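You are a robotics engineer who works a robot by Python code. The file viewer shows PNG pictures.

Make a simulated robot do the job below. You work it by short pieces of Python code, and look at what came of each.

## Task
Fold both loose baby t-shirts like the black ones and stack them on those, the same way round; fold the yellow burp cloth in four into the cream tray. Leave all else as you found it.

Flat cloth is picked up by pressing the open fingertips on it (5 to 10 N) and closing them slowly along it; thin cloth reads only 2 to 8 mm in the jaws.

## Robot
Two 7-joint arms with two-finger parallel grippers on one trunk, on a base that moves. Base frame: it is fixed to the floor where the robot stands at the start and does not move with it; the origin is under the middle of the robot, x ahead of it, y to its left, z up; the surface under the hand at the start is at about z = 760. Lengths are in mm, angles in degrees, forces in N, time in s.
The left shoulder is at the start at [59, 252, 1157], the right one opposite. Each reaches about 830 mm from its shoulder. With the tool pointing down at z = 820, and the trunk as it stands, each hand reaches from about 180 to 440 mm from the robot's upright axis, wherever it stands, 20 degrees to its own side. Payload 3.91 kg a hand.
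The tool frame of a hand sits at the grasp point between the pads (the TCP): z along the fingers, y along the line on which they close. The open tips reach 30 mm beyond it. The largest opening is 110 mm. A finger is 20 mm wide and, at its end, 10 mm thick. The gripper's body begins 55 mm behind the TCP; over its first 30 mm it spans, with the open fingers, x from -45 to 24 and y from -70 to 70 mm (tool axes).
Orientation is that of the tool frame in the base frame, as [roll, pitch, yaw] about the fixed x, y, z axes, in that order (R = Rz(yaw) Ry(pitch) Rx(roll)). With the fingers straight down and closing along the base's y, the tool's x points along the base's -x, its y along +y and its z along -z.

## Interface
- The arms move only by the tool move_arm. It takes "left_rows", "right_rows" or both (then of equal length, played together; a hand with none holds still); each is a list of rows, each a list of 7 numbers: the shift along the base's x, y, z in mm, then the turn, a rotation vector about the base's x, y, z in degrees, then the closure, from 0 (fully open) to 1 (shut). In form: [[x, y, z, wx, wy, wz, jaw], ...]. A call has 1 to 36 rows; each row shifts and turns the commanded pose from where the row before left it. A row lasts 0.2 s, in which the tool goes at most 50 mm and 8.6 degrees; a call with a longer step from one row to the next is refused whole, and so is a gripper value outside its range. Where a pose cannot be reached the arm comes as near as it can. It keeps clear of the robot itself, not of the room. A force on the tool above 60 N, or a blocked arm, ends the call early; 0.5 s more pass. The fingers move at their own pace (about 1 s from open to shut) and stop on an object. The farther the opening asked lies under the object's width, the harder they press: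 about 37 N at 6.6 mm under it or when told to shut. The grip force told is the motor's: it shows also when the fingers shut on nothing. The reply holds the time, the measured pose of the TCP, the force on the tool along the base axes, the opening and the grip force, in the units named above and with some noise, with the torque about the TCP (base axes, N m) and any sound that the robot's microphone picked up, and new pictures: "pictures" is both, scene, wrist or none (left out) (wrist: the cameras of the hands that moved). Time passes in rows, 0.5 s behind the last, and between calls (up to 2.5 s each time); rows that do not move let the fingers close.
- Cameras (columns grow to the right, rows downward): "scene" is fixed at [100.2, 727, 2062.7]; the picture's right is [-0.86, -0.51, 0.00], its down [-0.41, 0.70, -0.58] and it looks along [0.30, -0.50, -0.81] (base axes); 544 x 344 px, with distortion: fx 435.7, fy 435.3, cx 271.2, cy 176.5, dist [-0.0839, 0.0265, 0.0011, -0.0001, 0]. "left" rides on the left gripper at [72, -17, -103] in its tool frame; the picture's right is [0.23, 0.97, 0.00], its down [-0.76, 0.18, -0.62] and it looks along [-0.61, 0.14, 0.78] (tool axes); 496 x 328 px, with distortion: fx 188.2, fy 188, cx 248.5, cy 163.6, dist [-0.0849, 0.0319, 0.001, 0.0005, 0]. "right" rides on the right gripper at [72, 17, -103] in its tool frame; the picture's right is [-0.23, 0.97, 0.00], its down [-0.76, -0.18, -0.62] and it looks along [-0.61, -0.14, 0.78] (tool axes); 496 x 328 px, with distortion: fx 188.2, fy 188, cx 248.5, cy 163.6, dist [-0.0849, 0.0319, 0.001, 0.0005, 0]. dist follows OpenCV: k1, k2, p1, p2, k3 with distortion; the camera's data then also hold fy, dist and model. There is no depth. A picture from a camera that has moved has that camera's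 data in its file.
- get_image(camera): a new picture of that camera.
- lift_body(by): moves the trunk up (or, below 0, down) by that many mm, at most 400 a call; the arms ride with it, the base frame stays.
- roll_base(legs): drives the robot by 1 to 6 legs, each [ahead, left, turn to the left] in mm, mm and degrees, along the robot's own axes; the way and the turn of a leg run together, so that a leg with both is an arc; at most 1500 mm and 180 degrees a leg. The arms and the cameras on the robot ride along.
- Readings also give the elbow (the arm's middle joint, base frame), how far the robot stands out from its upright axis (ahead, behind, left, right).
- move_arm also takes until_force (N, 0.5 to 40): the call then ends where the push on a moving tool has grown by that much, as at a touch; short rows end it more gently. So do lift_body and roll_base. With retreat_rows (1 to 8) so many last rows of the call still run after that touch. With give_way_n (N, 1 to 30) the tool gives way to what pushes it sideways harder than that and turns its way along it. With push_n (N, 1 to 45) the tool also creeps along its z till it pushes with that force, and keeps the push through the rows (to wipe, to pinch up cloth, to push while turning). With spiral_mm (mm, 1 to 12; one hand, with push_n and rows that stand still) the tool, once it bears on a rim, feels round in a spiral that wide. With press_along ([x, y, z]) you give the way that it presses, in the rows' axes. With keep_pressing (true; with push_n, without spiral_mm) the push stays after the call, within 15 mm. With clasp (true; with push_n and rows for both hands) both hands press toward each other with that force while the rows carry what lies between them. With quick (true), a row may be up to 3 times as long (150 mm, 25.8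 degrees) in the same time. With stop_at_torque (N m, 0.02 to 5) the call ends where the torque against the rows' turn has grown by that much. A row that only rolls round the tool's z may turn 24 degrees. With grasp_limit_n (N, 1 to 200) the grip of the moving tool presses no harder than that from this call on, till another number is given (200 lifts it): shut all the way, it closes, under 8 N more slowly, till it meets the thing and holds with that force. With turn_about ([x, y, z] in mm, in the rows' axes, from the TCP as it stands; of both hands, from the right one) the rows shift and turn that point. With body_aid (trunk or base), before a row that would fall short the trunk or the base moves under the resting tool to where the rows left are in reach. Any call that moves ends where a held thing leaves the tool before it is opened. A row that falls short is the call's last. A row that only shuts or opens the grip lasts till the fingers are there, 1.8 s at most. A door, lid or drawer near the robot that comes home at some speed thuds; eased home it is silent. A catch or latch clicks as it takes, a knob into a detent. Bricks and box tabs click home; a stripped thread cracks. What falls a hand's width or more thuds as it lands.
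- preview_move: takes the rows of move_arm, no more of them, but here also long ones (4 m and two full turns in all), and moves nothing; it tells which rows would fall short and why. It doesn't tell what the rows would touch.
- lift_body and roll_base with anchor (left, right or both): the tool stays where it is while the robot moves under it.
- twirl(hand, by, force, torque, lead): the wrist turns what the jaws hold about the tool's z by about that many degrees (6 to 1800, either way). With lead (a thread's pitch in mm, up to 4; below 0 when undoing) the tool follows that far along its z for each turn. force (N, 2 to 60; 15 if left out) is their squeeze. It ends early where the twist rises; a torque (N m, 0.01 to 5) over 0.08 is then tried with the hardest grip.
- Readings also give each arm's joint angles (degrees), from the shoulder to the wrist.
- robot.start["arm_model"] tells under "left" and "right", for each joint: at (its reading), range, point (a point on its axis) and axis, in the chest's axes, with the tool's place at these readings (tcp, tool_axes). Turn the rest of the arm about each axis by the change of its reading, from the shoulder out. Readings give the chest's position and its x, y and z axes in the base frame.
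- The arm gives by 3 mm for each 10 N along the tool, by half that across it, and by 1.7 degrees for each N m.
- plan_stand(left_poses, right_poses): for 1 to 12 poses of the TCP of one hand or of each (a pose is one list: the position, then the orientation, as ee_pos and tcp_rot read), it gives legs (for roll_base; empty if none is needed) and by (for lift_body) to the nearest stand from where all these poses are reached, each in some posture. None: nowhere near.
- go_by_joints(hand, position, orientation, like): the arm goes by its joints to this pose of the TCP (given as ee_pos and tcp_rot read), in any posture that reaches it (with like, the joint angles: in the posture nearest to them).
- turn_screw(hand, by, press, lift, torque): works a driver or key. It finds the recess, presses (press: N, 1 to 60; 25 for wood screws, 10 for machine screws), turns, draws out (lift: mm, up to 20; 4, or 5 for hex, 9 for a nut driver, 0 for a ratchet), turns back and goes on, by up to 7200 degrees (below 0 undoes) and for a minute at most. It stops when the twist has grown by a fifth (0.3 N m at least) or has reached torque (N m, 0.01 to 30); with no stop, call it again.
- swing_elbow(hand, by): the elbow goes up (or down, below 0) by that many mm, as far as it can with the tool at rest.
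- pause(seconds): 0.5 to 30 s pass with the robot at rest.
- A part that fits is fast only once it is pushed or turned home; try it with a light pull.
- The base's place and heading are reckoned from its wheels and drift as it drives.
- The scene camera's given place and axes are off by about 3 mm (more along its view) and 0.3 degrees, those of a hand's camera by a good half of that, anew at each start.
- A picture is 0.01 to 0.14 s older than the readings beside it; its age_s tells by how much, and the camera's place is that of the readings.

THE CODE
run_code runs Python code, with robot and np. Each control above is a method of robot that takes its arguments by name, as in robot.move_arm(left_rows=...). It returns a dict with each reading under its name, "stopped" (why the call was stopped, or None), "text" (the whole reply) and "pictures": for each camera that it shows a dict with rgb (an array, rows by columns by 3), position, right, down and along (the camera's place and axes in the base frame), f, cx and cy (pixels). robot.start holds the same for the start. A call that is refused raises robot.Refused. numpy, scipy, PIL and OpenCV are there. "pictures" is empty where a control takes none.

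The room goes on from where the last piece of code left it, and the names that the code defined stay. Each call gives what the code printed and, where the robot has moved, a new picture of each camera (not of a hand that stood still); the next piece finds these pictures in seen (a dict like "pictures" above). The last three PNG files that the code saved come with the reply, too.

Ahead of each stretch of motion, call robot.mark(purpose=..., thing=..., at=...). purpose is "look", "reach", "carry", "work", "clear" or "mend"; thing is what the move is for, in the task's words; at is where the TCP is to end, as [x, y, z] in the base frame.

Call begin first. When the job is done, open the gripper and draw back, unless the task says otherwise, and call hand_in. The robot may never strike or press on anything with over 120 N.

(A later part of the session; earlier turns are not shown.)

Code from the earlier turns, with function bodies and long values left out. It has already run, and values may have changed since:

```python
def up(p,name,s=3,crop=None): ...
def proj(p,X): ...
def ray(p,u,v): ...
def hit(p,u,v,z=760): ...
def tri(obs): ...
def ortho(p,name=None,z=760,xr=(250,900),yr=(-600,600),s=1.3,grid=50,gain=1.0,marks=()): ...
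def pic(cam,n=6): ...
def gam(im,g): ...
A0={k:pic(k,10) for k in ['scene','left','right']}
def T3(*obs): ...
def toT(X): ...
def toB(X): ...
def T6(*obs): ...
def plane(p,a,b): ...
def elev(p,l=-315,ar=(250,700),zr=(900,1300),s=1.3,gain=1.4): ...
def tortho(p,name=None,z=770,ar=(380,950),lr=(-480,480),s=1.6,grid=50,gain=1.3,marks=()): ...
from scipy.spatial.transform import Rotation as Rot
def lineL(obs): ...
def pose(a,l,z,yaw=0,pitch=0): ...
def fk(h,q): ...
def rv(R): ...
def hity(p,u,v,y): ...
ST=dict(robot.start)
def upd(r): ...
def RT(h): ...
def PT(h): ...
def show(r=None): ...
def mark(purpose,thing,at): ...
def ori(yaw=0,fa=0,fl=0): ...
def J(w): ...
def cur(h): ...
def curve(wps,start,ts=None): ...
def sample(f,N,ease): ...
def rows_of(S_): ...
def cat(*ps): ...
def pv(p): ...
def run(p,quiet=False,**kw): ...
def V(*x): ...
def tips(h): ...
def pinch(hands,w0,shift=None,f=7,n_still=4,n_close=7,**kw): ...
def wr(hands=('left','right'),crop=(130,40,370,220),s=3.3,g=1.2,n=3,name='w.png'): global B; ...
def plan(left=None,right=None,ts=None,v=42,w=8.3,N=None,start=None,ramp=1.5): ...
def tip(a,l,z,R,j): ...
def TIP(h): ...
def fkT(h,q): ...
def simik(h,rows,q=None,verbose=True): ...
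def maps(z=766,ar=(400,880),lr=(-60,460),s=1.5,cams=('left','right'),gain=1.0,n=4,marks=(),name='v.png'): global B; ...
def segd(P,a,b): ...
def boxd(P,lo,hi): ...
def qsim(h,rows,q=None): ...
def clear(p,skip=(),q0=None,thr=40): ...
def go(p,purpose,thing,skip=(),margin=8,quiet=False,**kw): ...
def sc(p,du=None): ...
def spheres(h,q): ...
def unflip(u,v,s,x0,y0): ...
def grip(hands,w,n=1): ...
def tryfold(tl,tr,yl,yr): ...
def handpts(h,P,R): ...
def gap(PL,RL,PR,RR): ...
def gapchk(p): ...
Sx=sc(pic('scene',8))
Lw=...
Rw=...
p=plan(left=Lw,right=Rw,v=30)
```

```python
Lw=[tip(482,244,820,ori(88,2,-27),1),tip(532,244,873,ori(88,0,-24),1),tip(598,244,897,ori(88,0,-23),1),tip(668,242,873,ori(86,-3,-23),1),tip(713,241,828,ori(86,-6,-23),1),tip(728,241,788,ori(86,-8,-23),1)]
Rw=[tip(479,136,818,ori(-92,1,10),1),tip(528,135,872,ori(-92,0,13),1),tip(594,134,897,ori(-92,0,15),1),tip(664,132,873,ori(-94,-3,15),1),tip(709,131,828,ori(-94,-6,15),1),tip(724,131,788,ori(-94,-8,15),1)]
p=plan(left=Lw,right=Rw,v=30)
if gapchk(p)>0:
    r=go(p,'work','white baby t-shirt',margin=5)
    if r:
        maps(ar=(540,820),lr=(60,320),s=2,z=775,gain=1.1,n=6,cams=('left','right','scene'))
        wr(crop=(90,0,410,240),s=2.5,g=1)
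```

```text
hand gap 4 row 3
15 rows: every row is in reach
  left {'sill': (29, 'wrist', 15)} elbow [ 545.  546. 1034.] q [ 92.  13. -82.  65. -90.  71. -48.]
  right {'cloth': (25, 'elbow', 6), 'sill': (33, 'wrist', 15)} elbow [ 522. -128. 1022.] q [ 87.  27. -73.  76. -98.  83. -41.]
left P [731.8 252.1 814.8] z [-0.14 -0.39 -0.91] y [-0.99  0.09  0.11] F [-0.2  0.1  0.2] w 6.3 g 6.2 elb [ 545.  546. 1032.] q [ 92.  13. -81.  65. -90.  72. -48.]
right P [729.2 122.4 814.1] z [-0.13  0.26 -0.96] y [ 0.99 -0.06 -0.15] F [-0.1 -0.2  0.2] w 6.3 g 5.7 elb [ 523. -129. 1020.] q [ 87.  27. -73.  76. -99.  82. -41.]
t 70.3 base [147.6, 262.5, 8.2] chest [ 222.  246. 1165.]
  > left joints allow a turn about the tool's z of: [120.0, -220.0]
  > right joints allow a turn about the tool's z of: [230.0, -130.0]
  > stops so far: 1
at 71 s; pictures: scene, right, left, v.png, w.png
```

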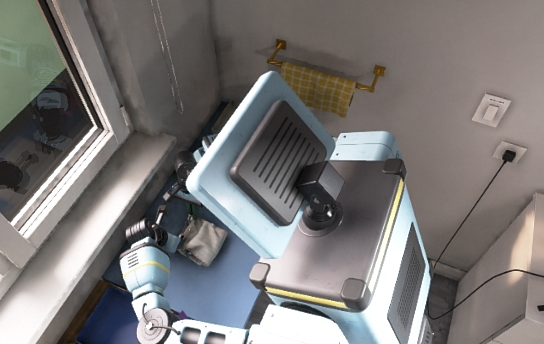

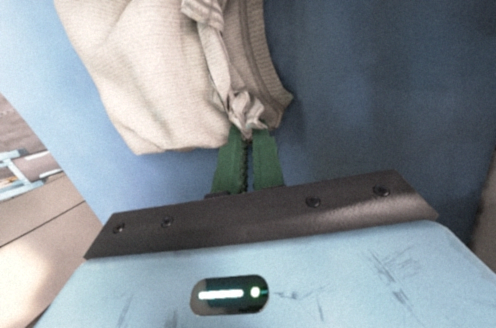

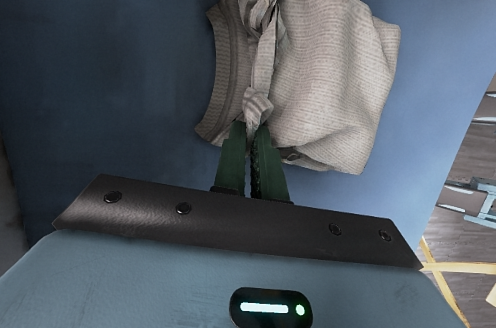

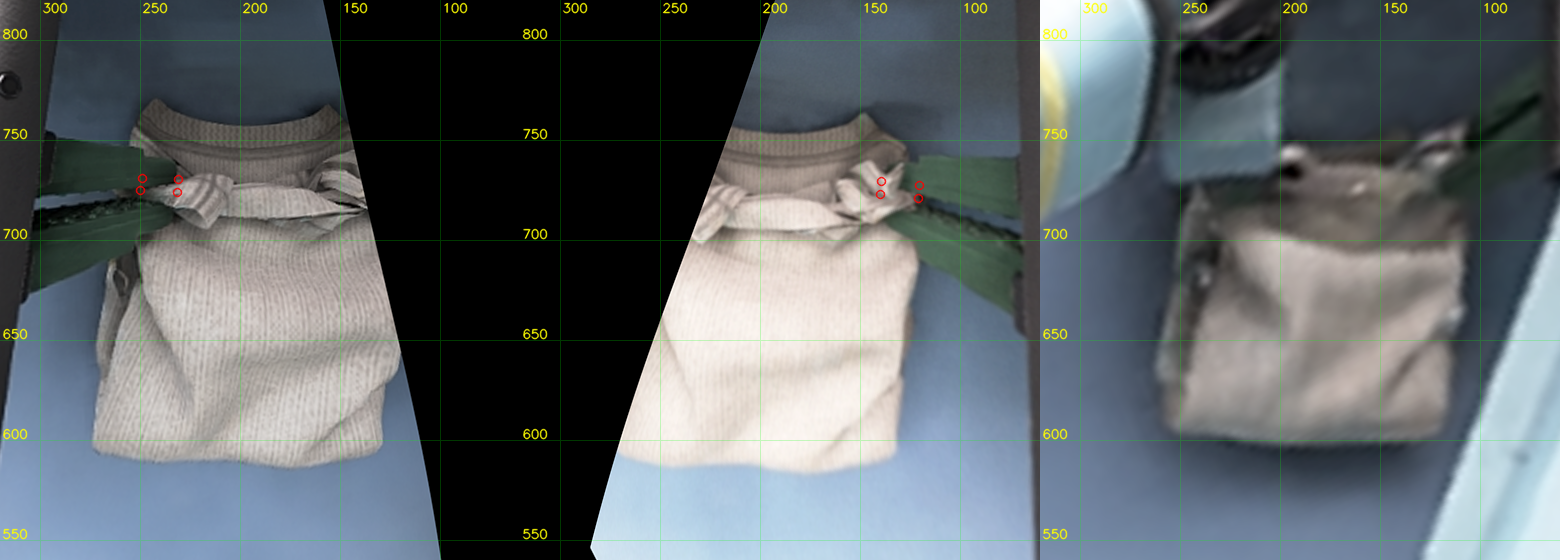

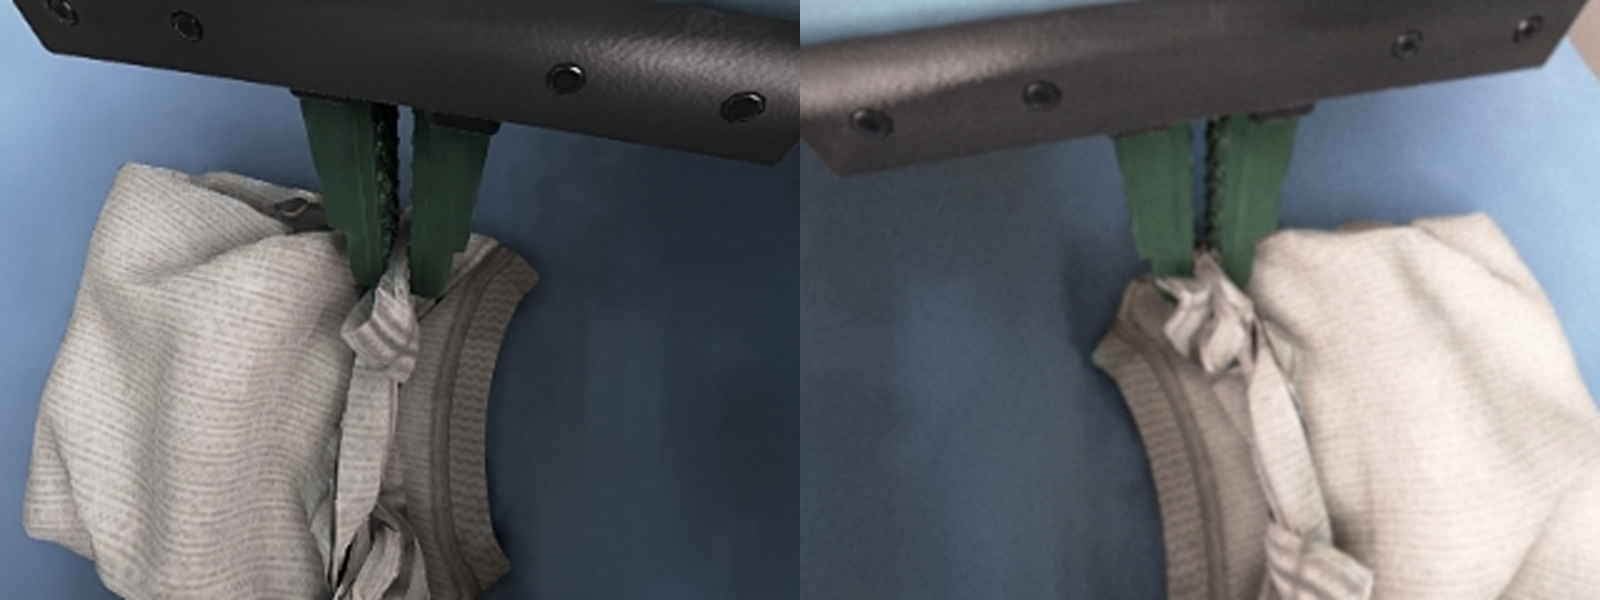

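```python
oL=ori(86,-8,-23);oR=ori(-94,-8,15)
pa=plan(left=[tip(742,242,786,oL,1)],right=[tip(738,130,786,oR,1)],N=2)
e={'left':tip(742,242,786,oL,1),'right':tip(738,130,786,oR,1)}
pb=plan(left=[tip(744,242,786,oL,J(22))],right=[tip(740,130,786,oR,J(22))],N=2,start=e)
e={'left':tip(744,242,786,oL,J(22)),'right':tip(740,130,786,oR,J(22))}
pc=plan(left=[tip(756,250,812,ori(86,-4,-23),J(22)),tip(700,310,870,ori(80,0,-23),J(36)),tip(620,385,880,ori(70,0,-20),J(44))],
        right=[tip(752,124,812,ori(-94,-4,15),J(22)),tip(680,140,850,ori(-92,2,8),J(40)),tip(606,192,825,ori(-90,8,0),J(46))],start=e)
p=cat(pa,pb,pc)
if gapchk(p)>0:
    r=go(p,'clear','white baby t-shirt',margin=5)
    if r:
        maps(ar=(540,820),lr=(60,320),s=2,z=772,gain=1.1,n=6,cams=('left','right','scene'))
for a in (870,885,900):
    o,d=ray(A0['scene'],181,112.5);o=toT(o);d=toT(d);print((o+d*(a-o[0])/d[0]).round())
```

```text
hand gap 9 row 1
12 rows: every row is in reach
  left {'sill': (11, 'wrist', 5)} elbow [ 469.  729. 1084.] q [ 96.  48. -80. 116. -94.  74. -45.]
  right {'sill': (15, 'wrist', 5)} elbow [ 532. -114. 1029.] q [  91.   24.  -84.  113. -120.   94.   -4.]
left P [620.3 394.7 908.2] z [ 0.   -0.34 -0.94] y [-0.94  0.32 -0.12] F [ 0.2  0.4 -0.3] w 43.3 g 0.0 elb [ 470.  728. 1085.] q [ 96.  48. -80. 116. -95.  74. -45.]
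right P [601.6 191.9 855. ] z [ 0.14 -0.   -0.99] y [0.99 0.   0.14] F [ 0.1 -0.6  0. ] w 45.1 g 0.0 elb [ 532. -113. 1028.] q [  90.   24.  -84.  113. -120.   95.   -4.]
t 73.4 base [147.6, 262.5, 8.1] chest [ 222.  246. 1165.]
  > left joints allow a turn about the tool's z of: [120.0, -220.0]
  > right joints allow a turn about the tool's z of: [190.0, -180.0]
  > stops so far: 1
[ 870. -116. 1013.]
[ 885. -134.  990.]
[ 900. -152.  966.]
at 73 s; pictures: scene, right, left, v.png
```

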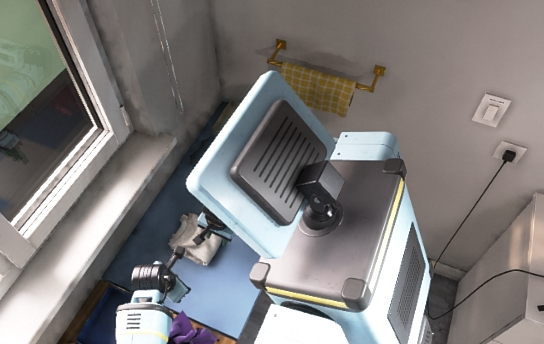

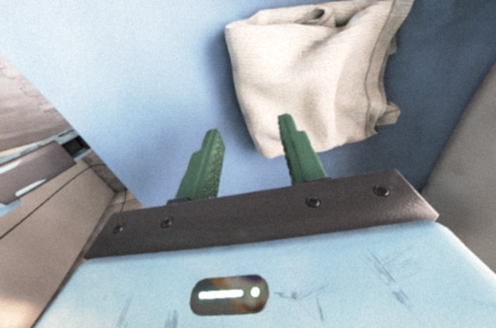

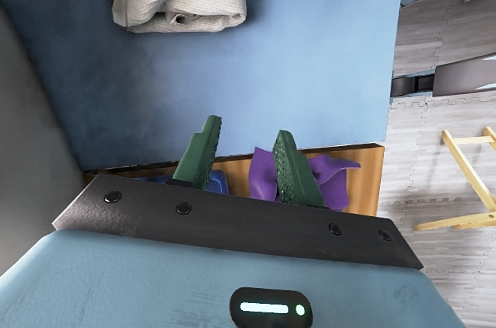

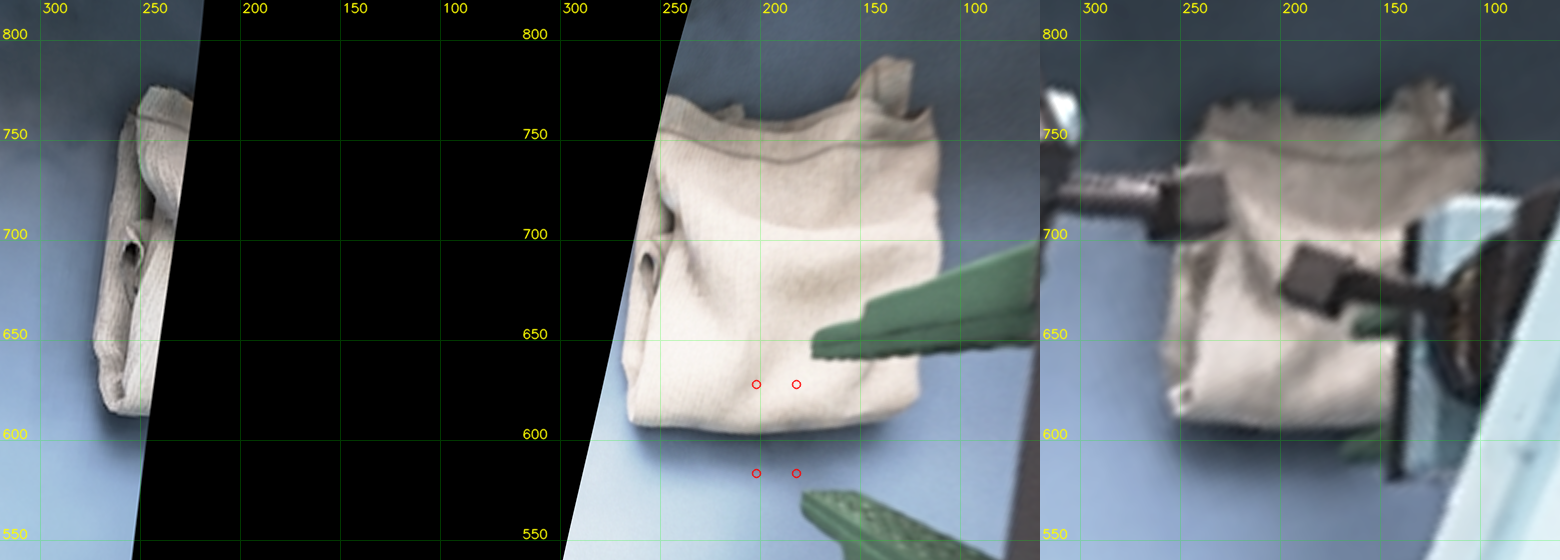

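```python
p=plan(right=[tip(611,195,800,ori(-94,12,0),J(40)),tip(613,195,773,ori(-94,12,0),J(40))],v=22)
r=go(p,'reach','white baby t-shirt',margin=0,quiet=True)
r=pinch(['right'],40,shift={'right':V(5,0,0)},n_still=3,n_close=6,f=7)
wr(hands=('right',),s=4,crop=(110,0,410,220),g=0.8)
```

```text
4 rows: every row is in reach
  right {} elbow [ 520. -110. 1002.] q [  85.   24.  -88.  110. -130.   89.    0.]
left P [620.2 395.  908.3] z [-0.   -0.34 -0.94] y [-0.94  0.32 -0.11] F [ 0.1  0.7 -0.2] w 43.3 g 0.0 elb [ 470.  728. 1085.] q [ 96.  48. -80. 116. -94.  74. -45.]
right P [613.7 196.1 793.1] z [ 0.21 -0.   -0.98] y [ 0.97 -0.07  0.21] F [-0.8 -0.5  6.5] w 8.1 g 12.7 elb [ 520. -107.  999.] q [  85.   23.  -88.  108. -131.   88.   -1.]
t 82.2 base [147.6, 262.5, 8.2] chest [ 222.  246. 1166.]
  > right joints allow a turn about the tool's z of: [200.0, -200.0]
  > stops so far: 1
at 82 s; pictures: scene, right, w.png
```

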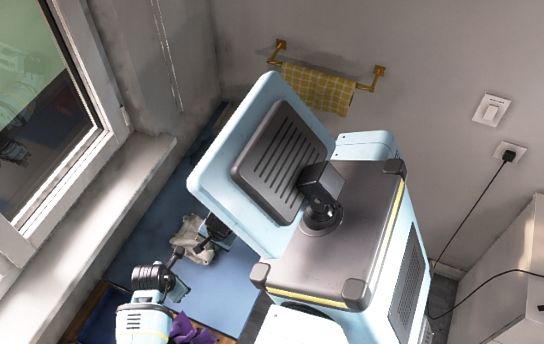

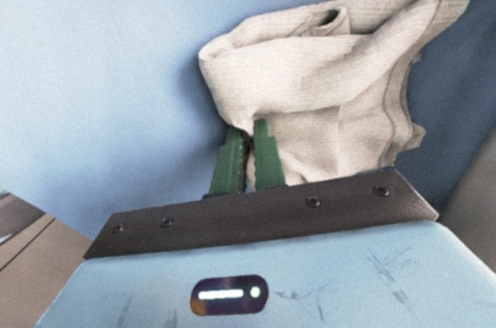

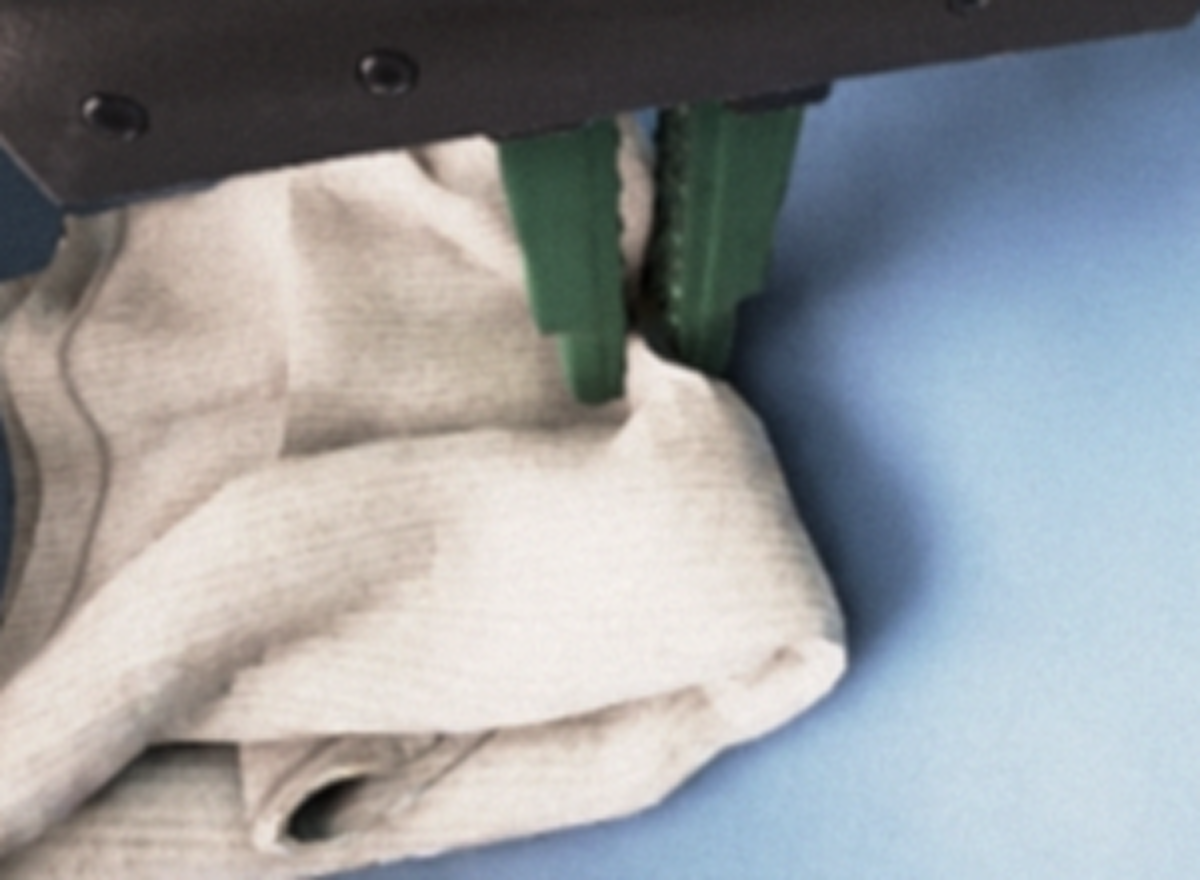

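```python
def ori2(yaw,fa=0,fl=0): return ori(yaw,fa,fl)
lift=[tip(640,192,850,ori(-98,10,0),1),tip(680,170,950,ori(-115,5,0),1),tip(710,110,1000,ori(-160,5,0),1)]
over=[tip(745,20,1005,ori(-215,10,0),1),tip(790,-85,1005,ori(-262,20,-3),1),tip(836,-126,995,ori(-272,28,-5),1)]
down=[tip(815,-126,945,ori(-272,32,-8),1),tip(765,-126,885,ori(-272,36,-10),1),tip(712,-126,828,ori(-272,40,-12),1)]
p=plan(right=lift+over+down); pv(p); clear(p,thr=60)
Q=qsim('right',p['right_rows']); print([fkT('right',q)[2][3].round().tolist() for q in Q[::3]])
```

```text
31 rows: every row is in reach
  right {'rail': (18, 'elbow', 28), 'cloth': (-58, 'elbow', 31), 'rwall': (57, 'elbow', 31), 'fwall': (43, 'body', 25)} elbow [ 348. -295. 1026.] q [  57.   64.  -52.  119. -157.   71.  149.]
[[522.0, -108.0, 1005.0], [545.0, -107.0, 1059.0], [552.0, -112.0, 1093.0], [547.0, -130.0, 1102.0], [537.0, -152.0, 1099.0], [523.0, -176.0, 1095.0], [506.0, -200.0, 1090.0], [485.0, -225.0, 1086.0], [475.0, -232.0, 1077.0], [403.0, -273.0, 1036.0], [348.0, -295.0, 1026.0]]
at 82 s; pictures: scene
```

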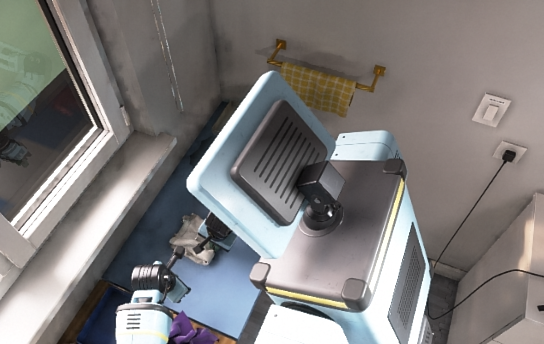

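```python
def swingsim(h,q,by):
    q=np.array(q,float); p,R,pts=fkT(h,q); z0=pts[3][2]
    for it in range(400):
        p0,R0,pts=fkT(h,q)
        if abs(pts[3][2]-z0-by)<2: break
        Jm=np.zeros((6,7));g=np.zeros(7)
        for i in range(7):
            d=q.copy();d[i]+=0.1;p1,R1,pt=fkT(h,d);Jm[:,i]=np.r_[p1-p0,rv(R1@R0.T)*3]/0.1;g[i]=(pt[3][2]-pts[3][2])/0.1
        n=np.linalg.svd(Jm)[2][-1]; n*=np.sign(n@g)*np.sign(z0+by-pts[3][2])
        q=q+n*1.0+np.linalg.pinv(Jm)@np.r_[p-p0,rv(R@R0.T)*3]
    return q
for by in (0,100,160):
  for fa,fl in ((20,-15),(25,-28),(10,-20)):
    over=[tip(745,20,1005,ori(-215,10,0),1),tip(790,-85,1005,ori(-262,20,-5),1),tip(836,-126,995,ori(-272,27,-8),1)]
    down=[tip(815,-126,945,ori(-272,(27+fa)/2,-10),1),tip(765,-126,885,ori(-272,fa,fl*.8),1),tip(712,-126,828,ori(-272,fa,fl),1)]
    p=plan(right=lift+over+down); q0=swingsim('right',ST['right_joint angles'],by); print(by,fa,fl,q0.round()); clear(p,q0={'right':q0},thr=45)
```

```text
0 20 -15 [  85.   23.  -88.  108. -131.   88.   -1.]
  right {'rail': (24, 'elbow', 24), 'cloth': (-33, 'elbow', 31), 'fwall': (43, 'body', 25)} elbow [ 400. -268. 1024.] q [  70.   56.  -55.  109. -138.   89.  136.]
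0 25 -28 [  85.   23.  -88.  108. -131.   88.   -1.]
  right {'rail': (24, 'elbow', 24), 'cloth': (-17, 'elbow', 31), 'fwall': (42, 'body', 25)} elbow [ 414. -254. 1014.] q [  71.   53.  -63.  111. -153.   97.  142.]
0 10 -20 [  85.   23.  -88.  108. -131.   88.   -1.]
  right {'rail': (24, 'elbow', 24), 'cloth': (-9, 'elbow', 31), 'fwall': (41, 'body', 26)} elbow [ 433. -245. 1022.] q [  75.   50.  -58.  101. -135.  100.  133.]
100 20 -15 [ 107.   19. -113.  108. -119.   70.   12.]
  right {'rail': (-15, 'elbow', 31), 'cloth': (-37, 'elbow', 31), 'fwall': (43, 'body', 25)} elbow [ 438. -276. 1142.] q [ 114.   59. -112.  109. -125.   70.  153.]
100 25 -28 [ 107.   19. -113.  108. -119.   70.   12.]
  right {'rail': (1, 'elbow', 28), 'cloth': (-18, 'elbow', 30), 'fwall': (42, 'body', 25)} elbow [ 464. -255. 1138.] q [ 113.   53. -116.  111. -137.   81.  164.]
100 10 -20 [ 107.   19. -113.  108. -119.   70.   12.]
  right {'rail': (6, 'elbow', 31), 'cloth': (-13, 'elbow', 31), 'fwall': (41, 'body', 26)} elbow [ 469. -251. 1147.] q [ 115.   52. -112.  101. -115.   78.  148.]
160 20 -15 [ 118.   13. -126.  108. -113.   58.   19.]
  right {'rail': (25, 'elbow', 31), 'cloth': (9, 'elbow', 31), 'fwall': (43, 'body', 25)} elbow [ 469. -243. 1220.] q [ 136.   49. -144.  109. -118.   55.  164.]
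160 25 -28 [ 118.   13. -126.  108. -113.   58.   19.]
  right {'cloth': (36, 'elbow', 31), 'fwall': (42, 'body', 25)} elbow [ 501. -207. 1221.] q [ 134.   40. -146.  111. -128.   66.  179.]
160 10 -20 [ 118.   13. -126.  108. -113.   58.   19.]
  right {'cloth': (36, 'elbow', 31), 'fwall': (41, 'body', 26)} elbow [ 496. -211. 1227.] q [ 135.   42. -143.  101. -103.   61.  155.]
at 82 s; pictures: none, as the robot has not moved
```

```python
Lp=pic('left',4)
up(gam(Lp['rgb'],1.1)[::-1,::-1],'l.png',3)
for uv in [(445,133),(418,228),(495,140)]: print(toT(hit(Lp,*uv,0)).round())
def ikq(h,P,R,q):
    p,R0,_=fkT(h,q); n=int(max(np.linalg.norm(P-p)/40,np.linalg.norm(rv(R@R0.T))/8))+1
    return qsim(h,[list(toB((P-p)/n))+list(toB(rv(R@R0.T)/n))+[0]]*n,q)[-1]
class shifted:
    def __init__(s,da,dl,dz=0,turn=0): s.d=V(da,dl,dz); s.t=turn
    def __enter__(s):
        s.old=dict(ST); b=V(*ST['robot x, y, heading'][:2],0); Rz=Rot.from_euler('z',s.t,degrees=True).as_matrix()
        f=lambda X:list(b+Rz@(V(*X)-b)+toB(s.d))
        ST['chest position']=f(ST['chest position']); ST['chest axes']=(Rz@np.array(ST['chest axes']).T).T.tolist()
        for h in('left','right'):
            ST[h+'_ee_pos']=f(ST[h+'_ee_pos']); ST[h+'_tcp_rot']=list(Rot.from_matrix(Rz@Rot.from_euler('xyz',ST[h+'_tcp_rot'],degrees=True).as_matrix()).as_euler('xyz',degrees=True))
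    def __exit__(s,*a): ST.clear(); ST.update(s.old)
for da,dl in [(0,60),(0,90),(-40,60),(-30,80)]:
  with shifted(da,dl):
    over=[tip(745,20,1005,ori(-215,10,0),1),tip(790,-85,1005,ori(-262,22,-8),1),tip(836,-126,995,ori(-272,28,-12),1)]
    down=[tip(815,-126,945,ori(-272,26,-14),1),tip(765,-126,885,ori(-272,24,-14),1),tip(712,-126,828,ori(-272,22,-14),1)]
    p=plan(right=lift+over+down); print(da,dl); clear(p,thr=45); print('  min j4',min(q[3] for q in qsim('right',p['right_rows'])).round())
```

```text
[-417.  636.    0.]
[-388. 1272.    0.]
[-678.  704.    0.]
0 60
  right {'rail': (30, 'elbow', 32), 'cloth': (0, 'elbow', 32), 'fwall': (44, 'body', 26)} elbow [ 371. -239. 1060.] q [  72.   66.  -60.  107. -133.   77.  134.]
  min j4 85.0
0 90
  right {'cloth': (23, 'elbow', 32)} elbow [ 361. -217. 1075.] q [  74.   69.  -63.  104. -131.   73.  131.]
  min j4 83.0
-40 60
  right {'cloth': (17, 'elbow', 32)} elbow [ 359. -220. 1049.] q [  75.   60.  -60.   98. -133.   77.  129.]
  min j4 73.0
-30 80
  right {'cloth': (27, 'elbow', 32)} elbow [ 356. -212. 1060.] q [  75.   64.  -61.   99. -131.   75.  128.]
  min j4 75.0
at 82 s; pictures: l.png
```

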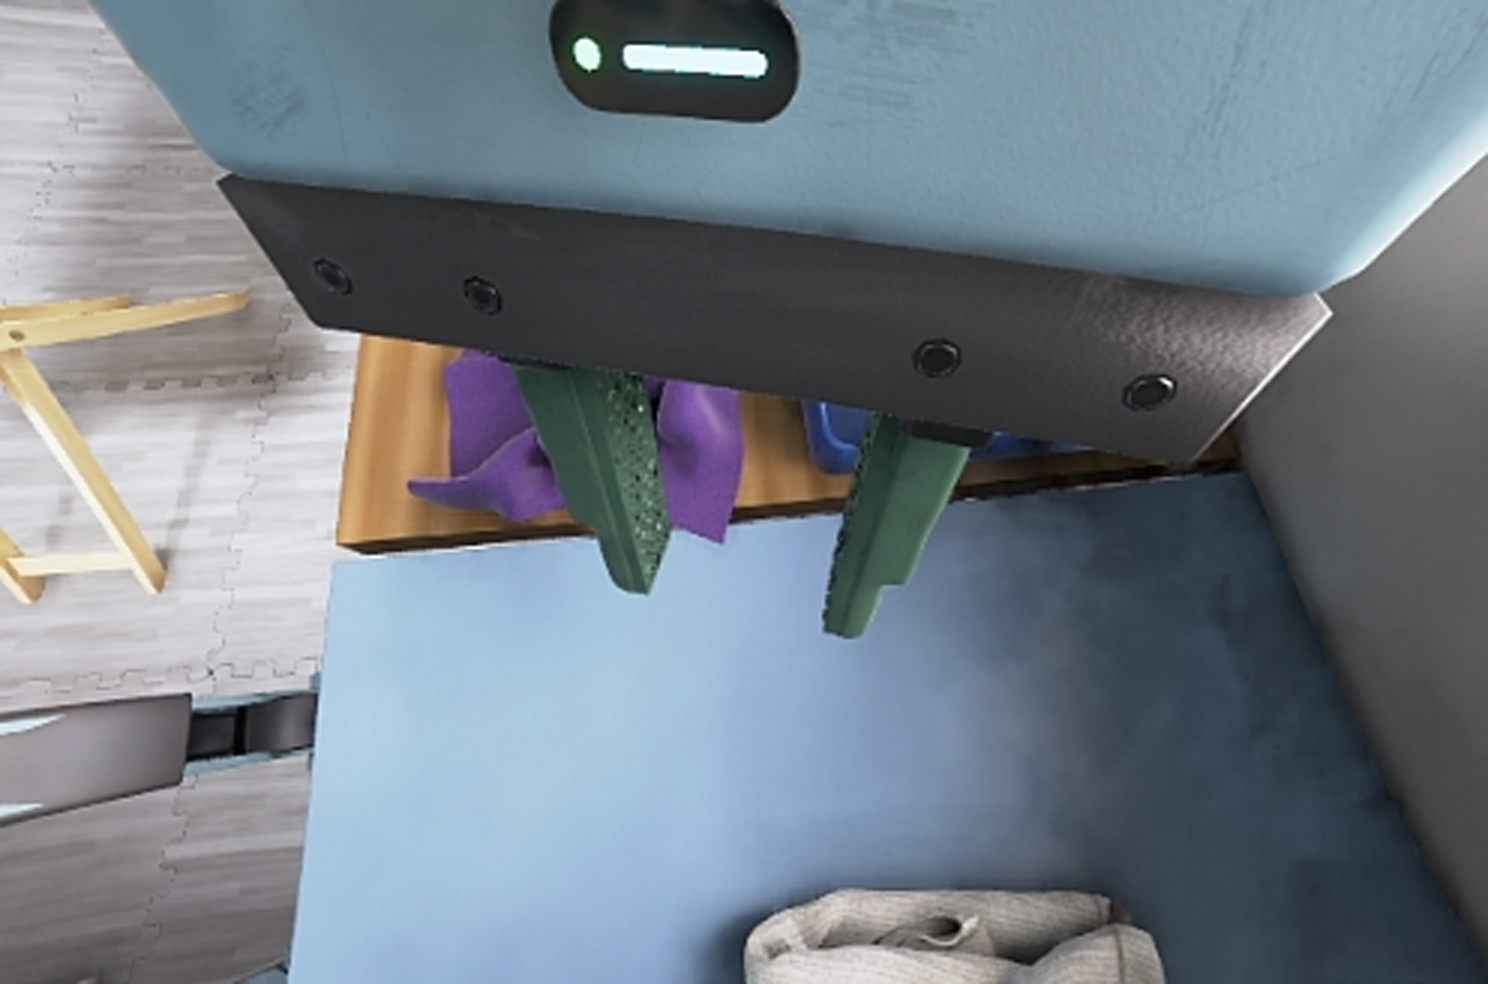

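```python
for da,dl in [(-60,50),(-70,30),(-90,0),(-90,30),(-110,20)]:
  with shifted(da,dl):
    over=[tip(735,20,1005,ori(-215,12,0),1),tip(785,-85,1005,ori(-262,25,-8),1),tip(836,-126,995,ori(-272,32,-12),1)]
    down=[tip(815,-126,945,ori(-272,28,-14),1),tip(765,-126,885,ori(-272,25,-14),1),tip(712,-126,828,ori(-272,22,-14),1)]
    p=plan(right=lift+over+down); print(da,dl); clear(p,thr=45); print('  min j4',min(q[3] for q in qsim('right',p['right_rows'])).round())
```

```text
-60 50
  right {'cloth': (20, 'elbow', 32)} elbow [ 356. -216. 1039.] q [  76.   56.  -58.   94. -134.   79.  127.]
  min j4 72.0
-70 30
  right {'cloth': (13, 'elbow', 32)} elbow [ 359. -222. 1031.] q [  76.   52.  -58.   92. -136.   81.  127.]
  min j4 70.0
-90 0
  right {'cloth': (6, 'elbow', 32)} elbow [ 362. -228. 1021.] q [  78.   46.  -57.   88. -139.   83.  128.]
  min j4 65.0
-90 30
  right {'cloth': (24, 'elbow', 32)} elbow [ 353. -211. 1031.] q [  79.   49.  -58.   87. -136.   80.  125.]
  min j4 63.0
-110 20
  right {'cloth': (30, 'elbow', 33)} elbow [ 350. -205. 1030.] q [  81.   46.  -59.   82. -137.   80.  124.]
  min j4 54.0
at 82 s; pictures: none, as the robot has not moved
```

```python
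p=plan(right=[tip(640,194,845,ori(-96,10,0),1),tip(690,185,925,ori(-104,6,0),1),tip(730,150,985,ori(-135,5,0),1)],v=36)
r=go(p,'carry','white baby t-shirt',margin=5)
if r and ST['right_grip_width']>3:
    mark('carry','white baby t-shirt',PT('right')+V(-60,50,0))
    r=upd(robot.roll_base(legs=[[-60,50,0]])); show(r)
    up(gam(pic('scene',6)['rgb'],1.2),'s.png',7,crop=(110,130,290,300))
    wr(hands=('right',),s=3,crop=(0,0,496,260),g=0.9)
```

```text
11 rows: every row is in reach
  right {} elbow [ 559. -101. 1108.] q [ 104.   22.  -66.   90. -106.  107.   18.]
left P [620.5 395.  908.1] z [-0.   -0.34 -0.94] y [-0.94  0.32 -0.11] F [-0.4  0.3 -0.2] w 43.3 g 0.0 elb [ 470.  728. 1085.] q [ 96.  48. -80. 116. -95.  74. -45.]
right P [ 727.7  149.1 1011.4] z [ 0.08  0.01 -1.  ] y [ 0.71 -0.71  0.05] F [-0.2 -0.4 -0.4] w 7.4 g 10.2 elb [ 558. -111. 1132.] q [ 109.   24.  -74.   90. -100.  101.   19.]
t 84.9 base [147.6, 262.5, 8.2] chest [ 222.  246. 1166.]
  > right joints allow a turn about the tool's z of: [150.0, -190.0]
  > stops so far: 1
left P [560.5 445.  908. ] z [-0.   -0.34 -0.94] y [-0.94  0.32 -0.11] F [-0.2  0.1  0. ] w 43.3 g 0.1 elb [ 410.  779. 1085.] q [ 96.  48. -80. 116. -95.  74. -45.]
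right P [ 668.   198.9 1011.3] z [ 0.08  0.01 -1.  ] y [ 0.71 -0.7   0.05] F [ 0.  -0.4 -0.4] w 7.4 g 9.5 elb [ 498.  -61. 1132.] q [ 109.   24.  -74.   90. -100.  101.   19.]
t 86.7 base [83.0, 306.1, 8.1] chest [ 162.  296. 1166.]
  > stops so far: 1
at 89 s; pictures: scene, right, left, s.png, w.png
```

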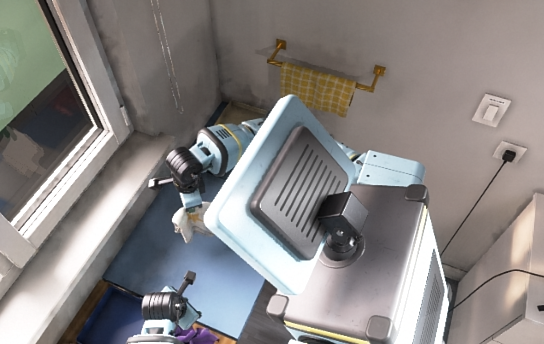

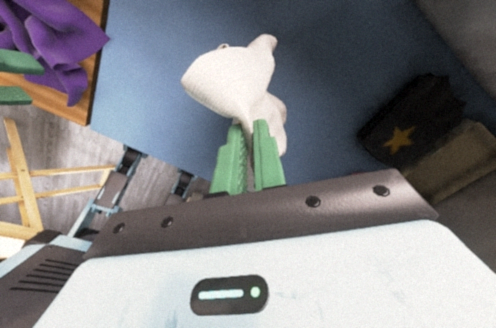

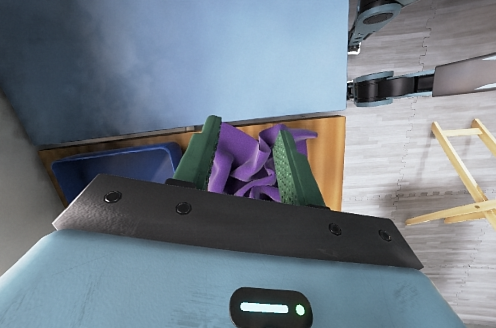

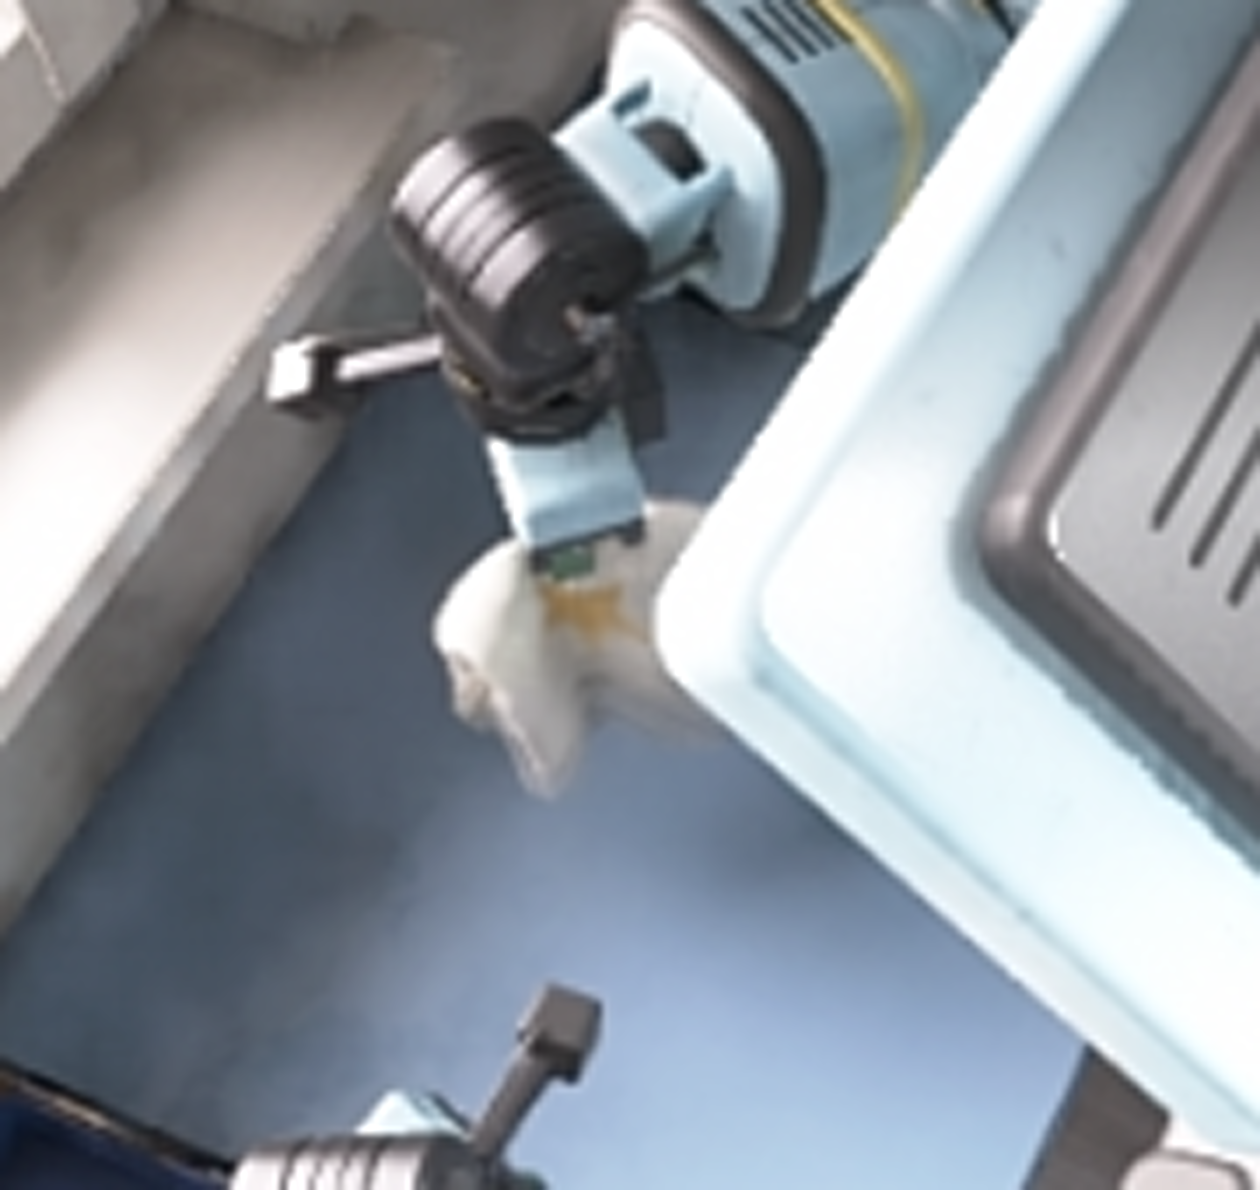

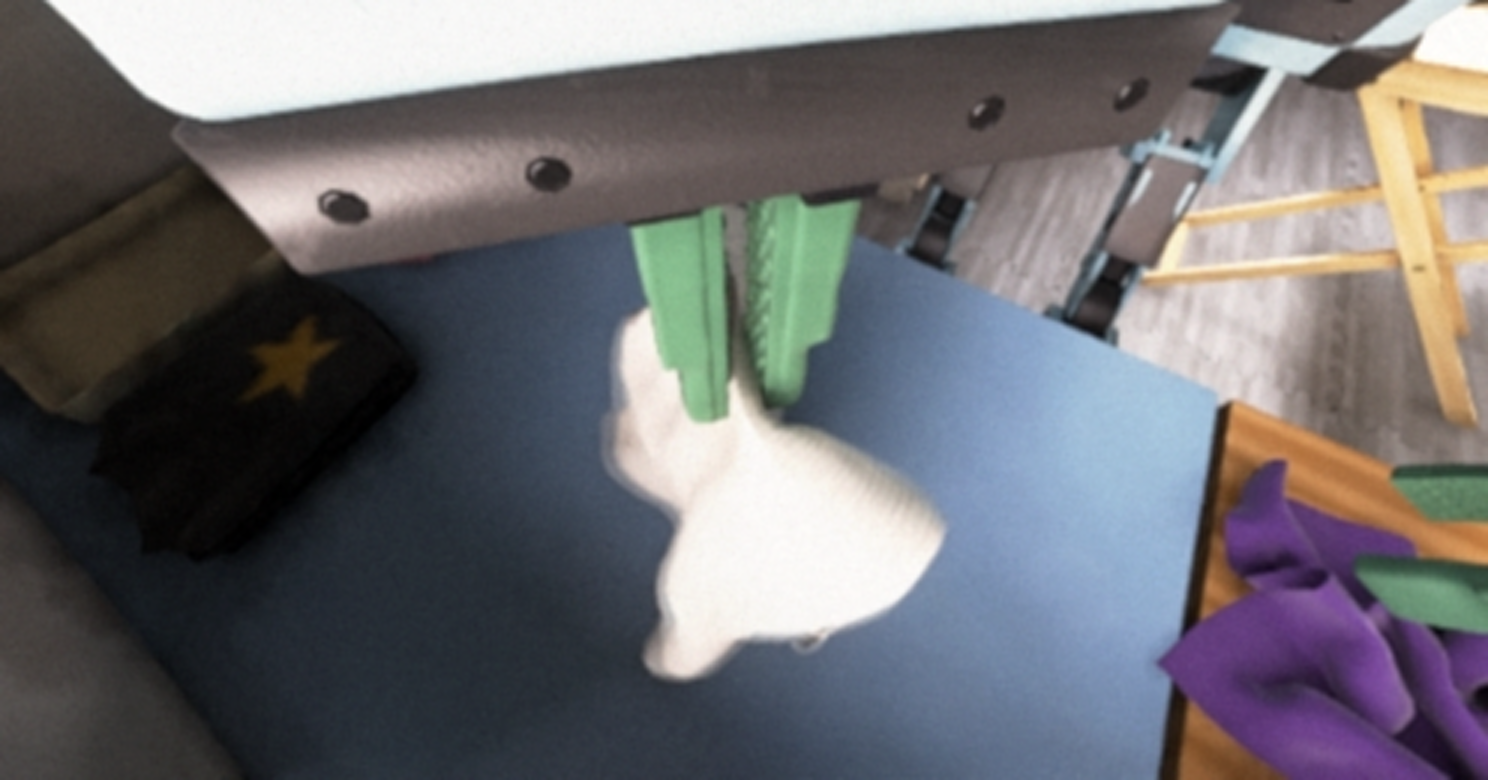

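```python
maps(ar=(640,920),lr=(-280,20),s=2.4,z=805,gain=2.0,n=6,cams=('right',))
over=[tip(715,100,1000,ori(-185,8,0),1),tip(770,-30,1008,ori(-240,20,-5),1),tip(822,-122,1000,ori(-272,30,-10),1)]
down=[tip(815,-126,945,ori(-272,28,-14),1),tip(765,-126,885,ori(-272,25,-14),1),tip(712,-126,828,ori(-272,22,-14),1)]
p=plan(right=over+down);pv(p);clear(p)
```

```text
24 rows: every row is in reach
  right {'cloth': (18, 'elbow', 24)} elbow [ 361. -221. 1060.] q [  83.   58.  -68.   94. -131.   75.  130.]
at 90 s; pictures: scene, v.png
```

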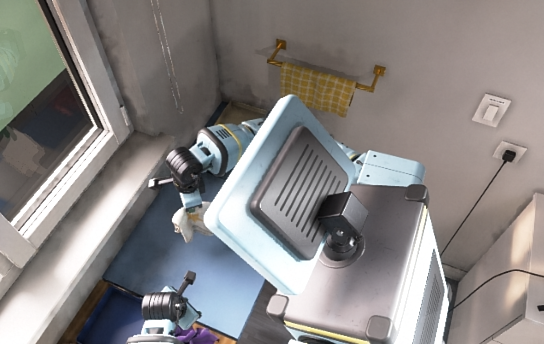

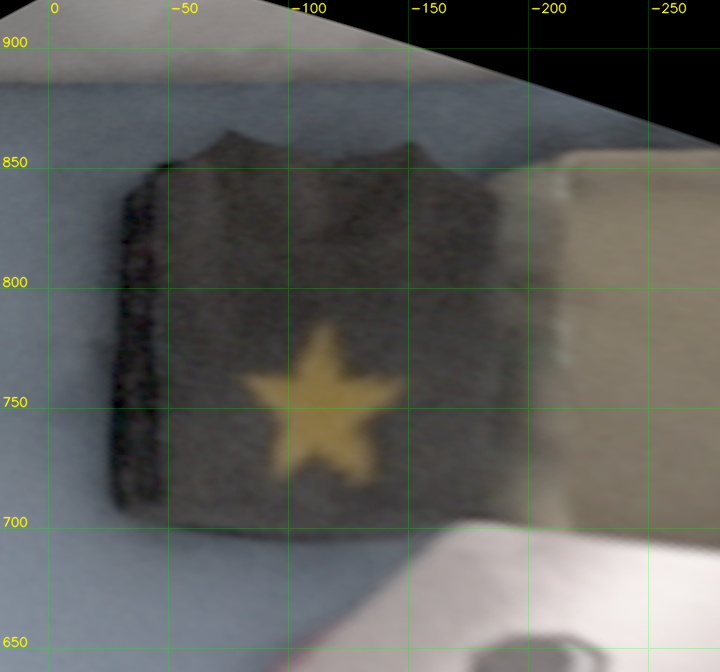

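```python
over=[tip(715,100,1000,ori(-185,8,0),1),tip(770,-30,1005,ori(-240,20,-5),1),tip(826,-124,990,ori(-272,30,-8),1)]
r=go(plan(right=over,v=36,ramp=2.5),'carry','white baby t-shirt',margin=5)
if r:
    up(gam(pic('scene',3)['rgb'],1.5),'s.png',9,crop=(150,70,270,200))
    wr(hands=('right',),s=3,crop=(0,0,496,260),g=1.4)
```

```text
19 rows: every row is in reach
  right {} elbow [ 427. -179. 1111.] q [ 101.   47.  -61.   72. -123.   79.  113.]
left P [560.1 445.4 908.1] z [-0.   -0.34 -0.94] y [-0.94  0.32 -0.11] F [-0.2 -0.1 -0.1] w 43.3 g 0.1 elb [ 409.  779. 1085.] q [ 96.  48. -80. 116. -95.  74. -45.]
right P [ 810.4 -119.8 1014.9] z [ 0.5  -0.14 -0.86] y [-0.86  0.   -0.5 ] F [-0.2 -0.5 -0.3] w 6.7 g 7.4 elb [ 426. -177. 1107.] q [ 100.   47.  -60.   73. -124.   80.  113.]
t 94.5 base [82.8, 306.2, 8.1] chest [ 162.  296. 1166.]
  > right joints allow a turn about the tool's z of: [60.0, -290.0]
  > stops so far: 1
at 96 s; pictures: scene, right, s.png, w.png
```

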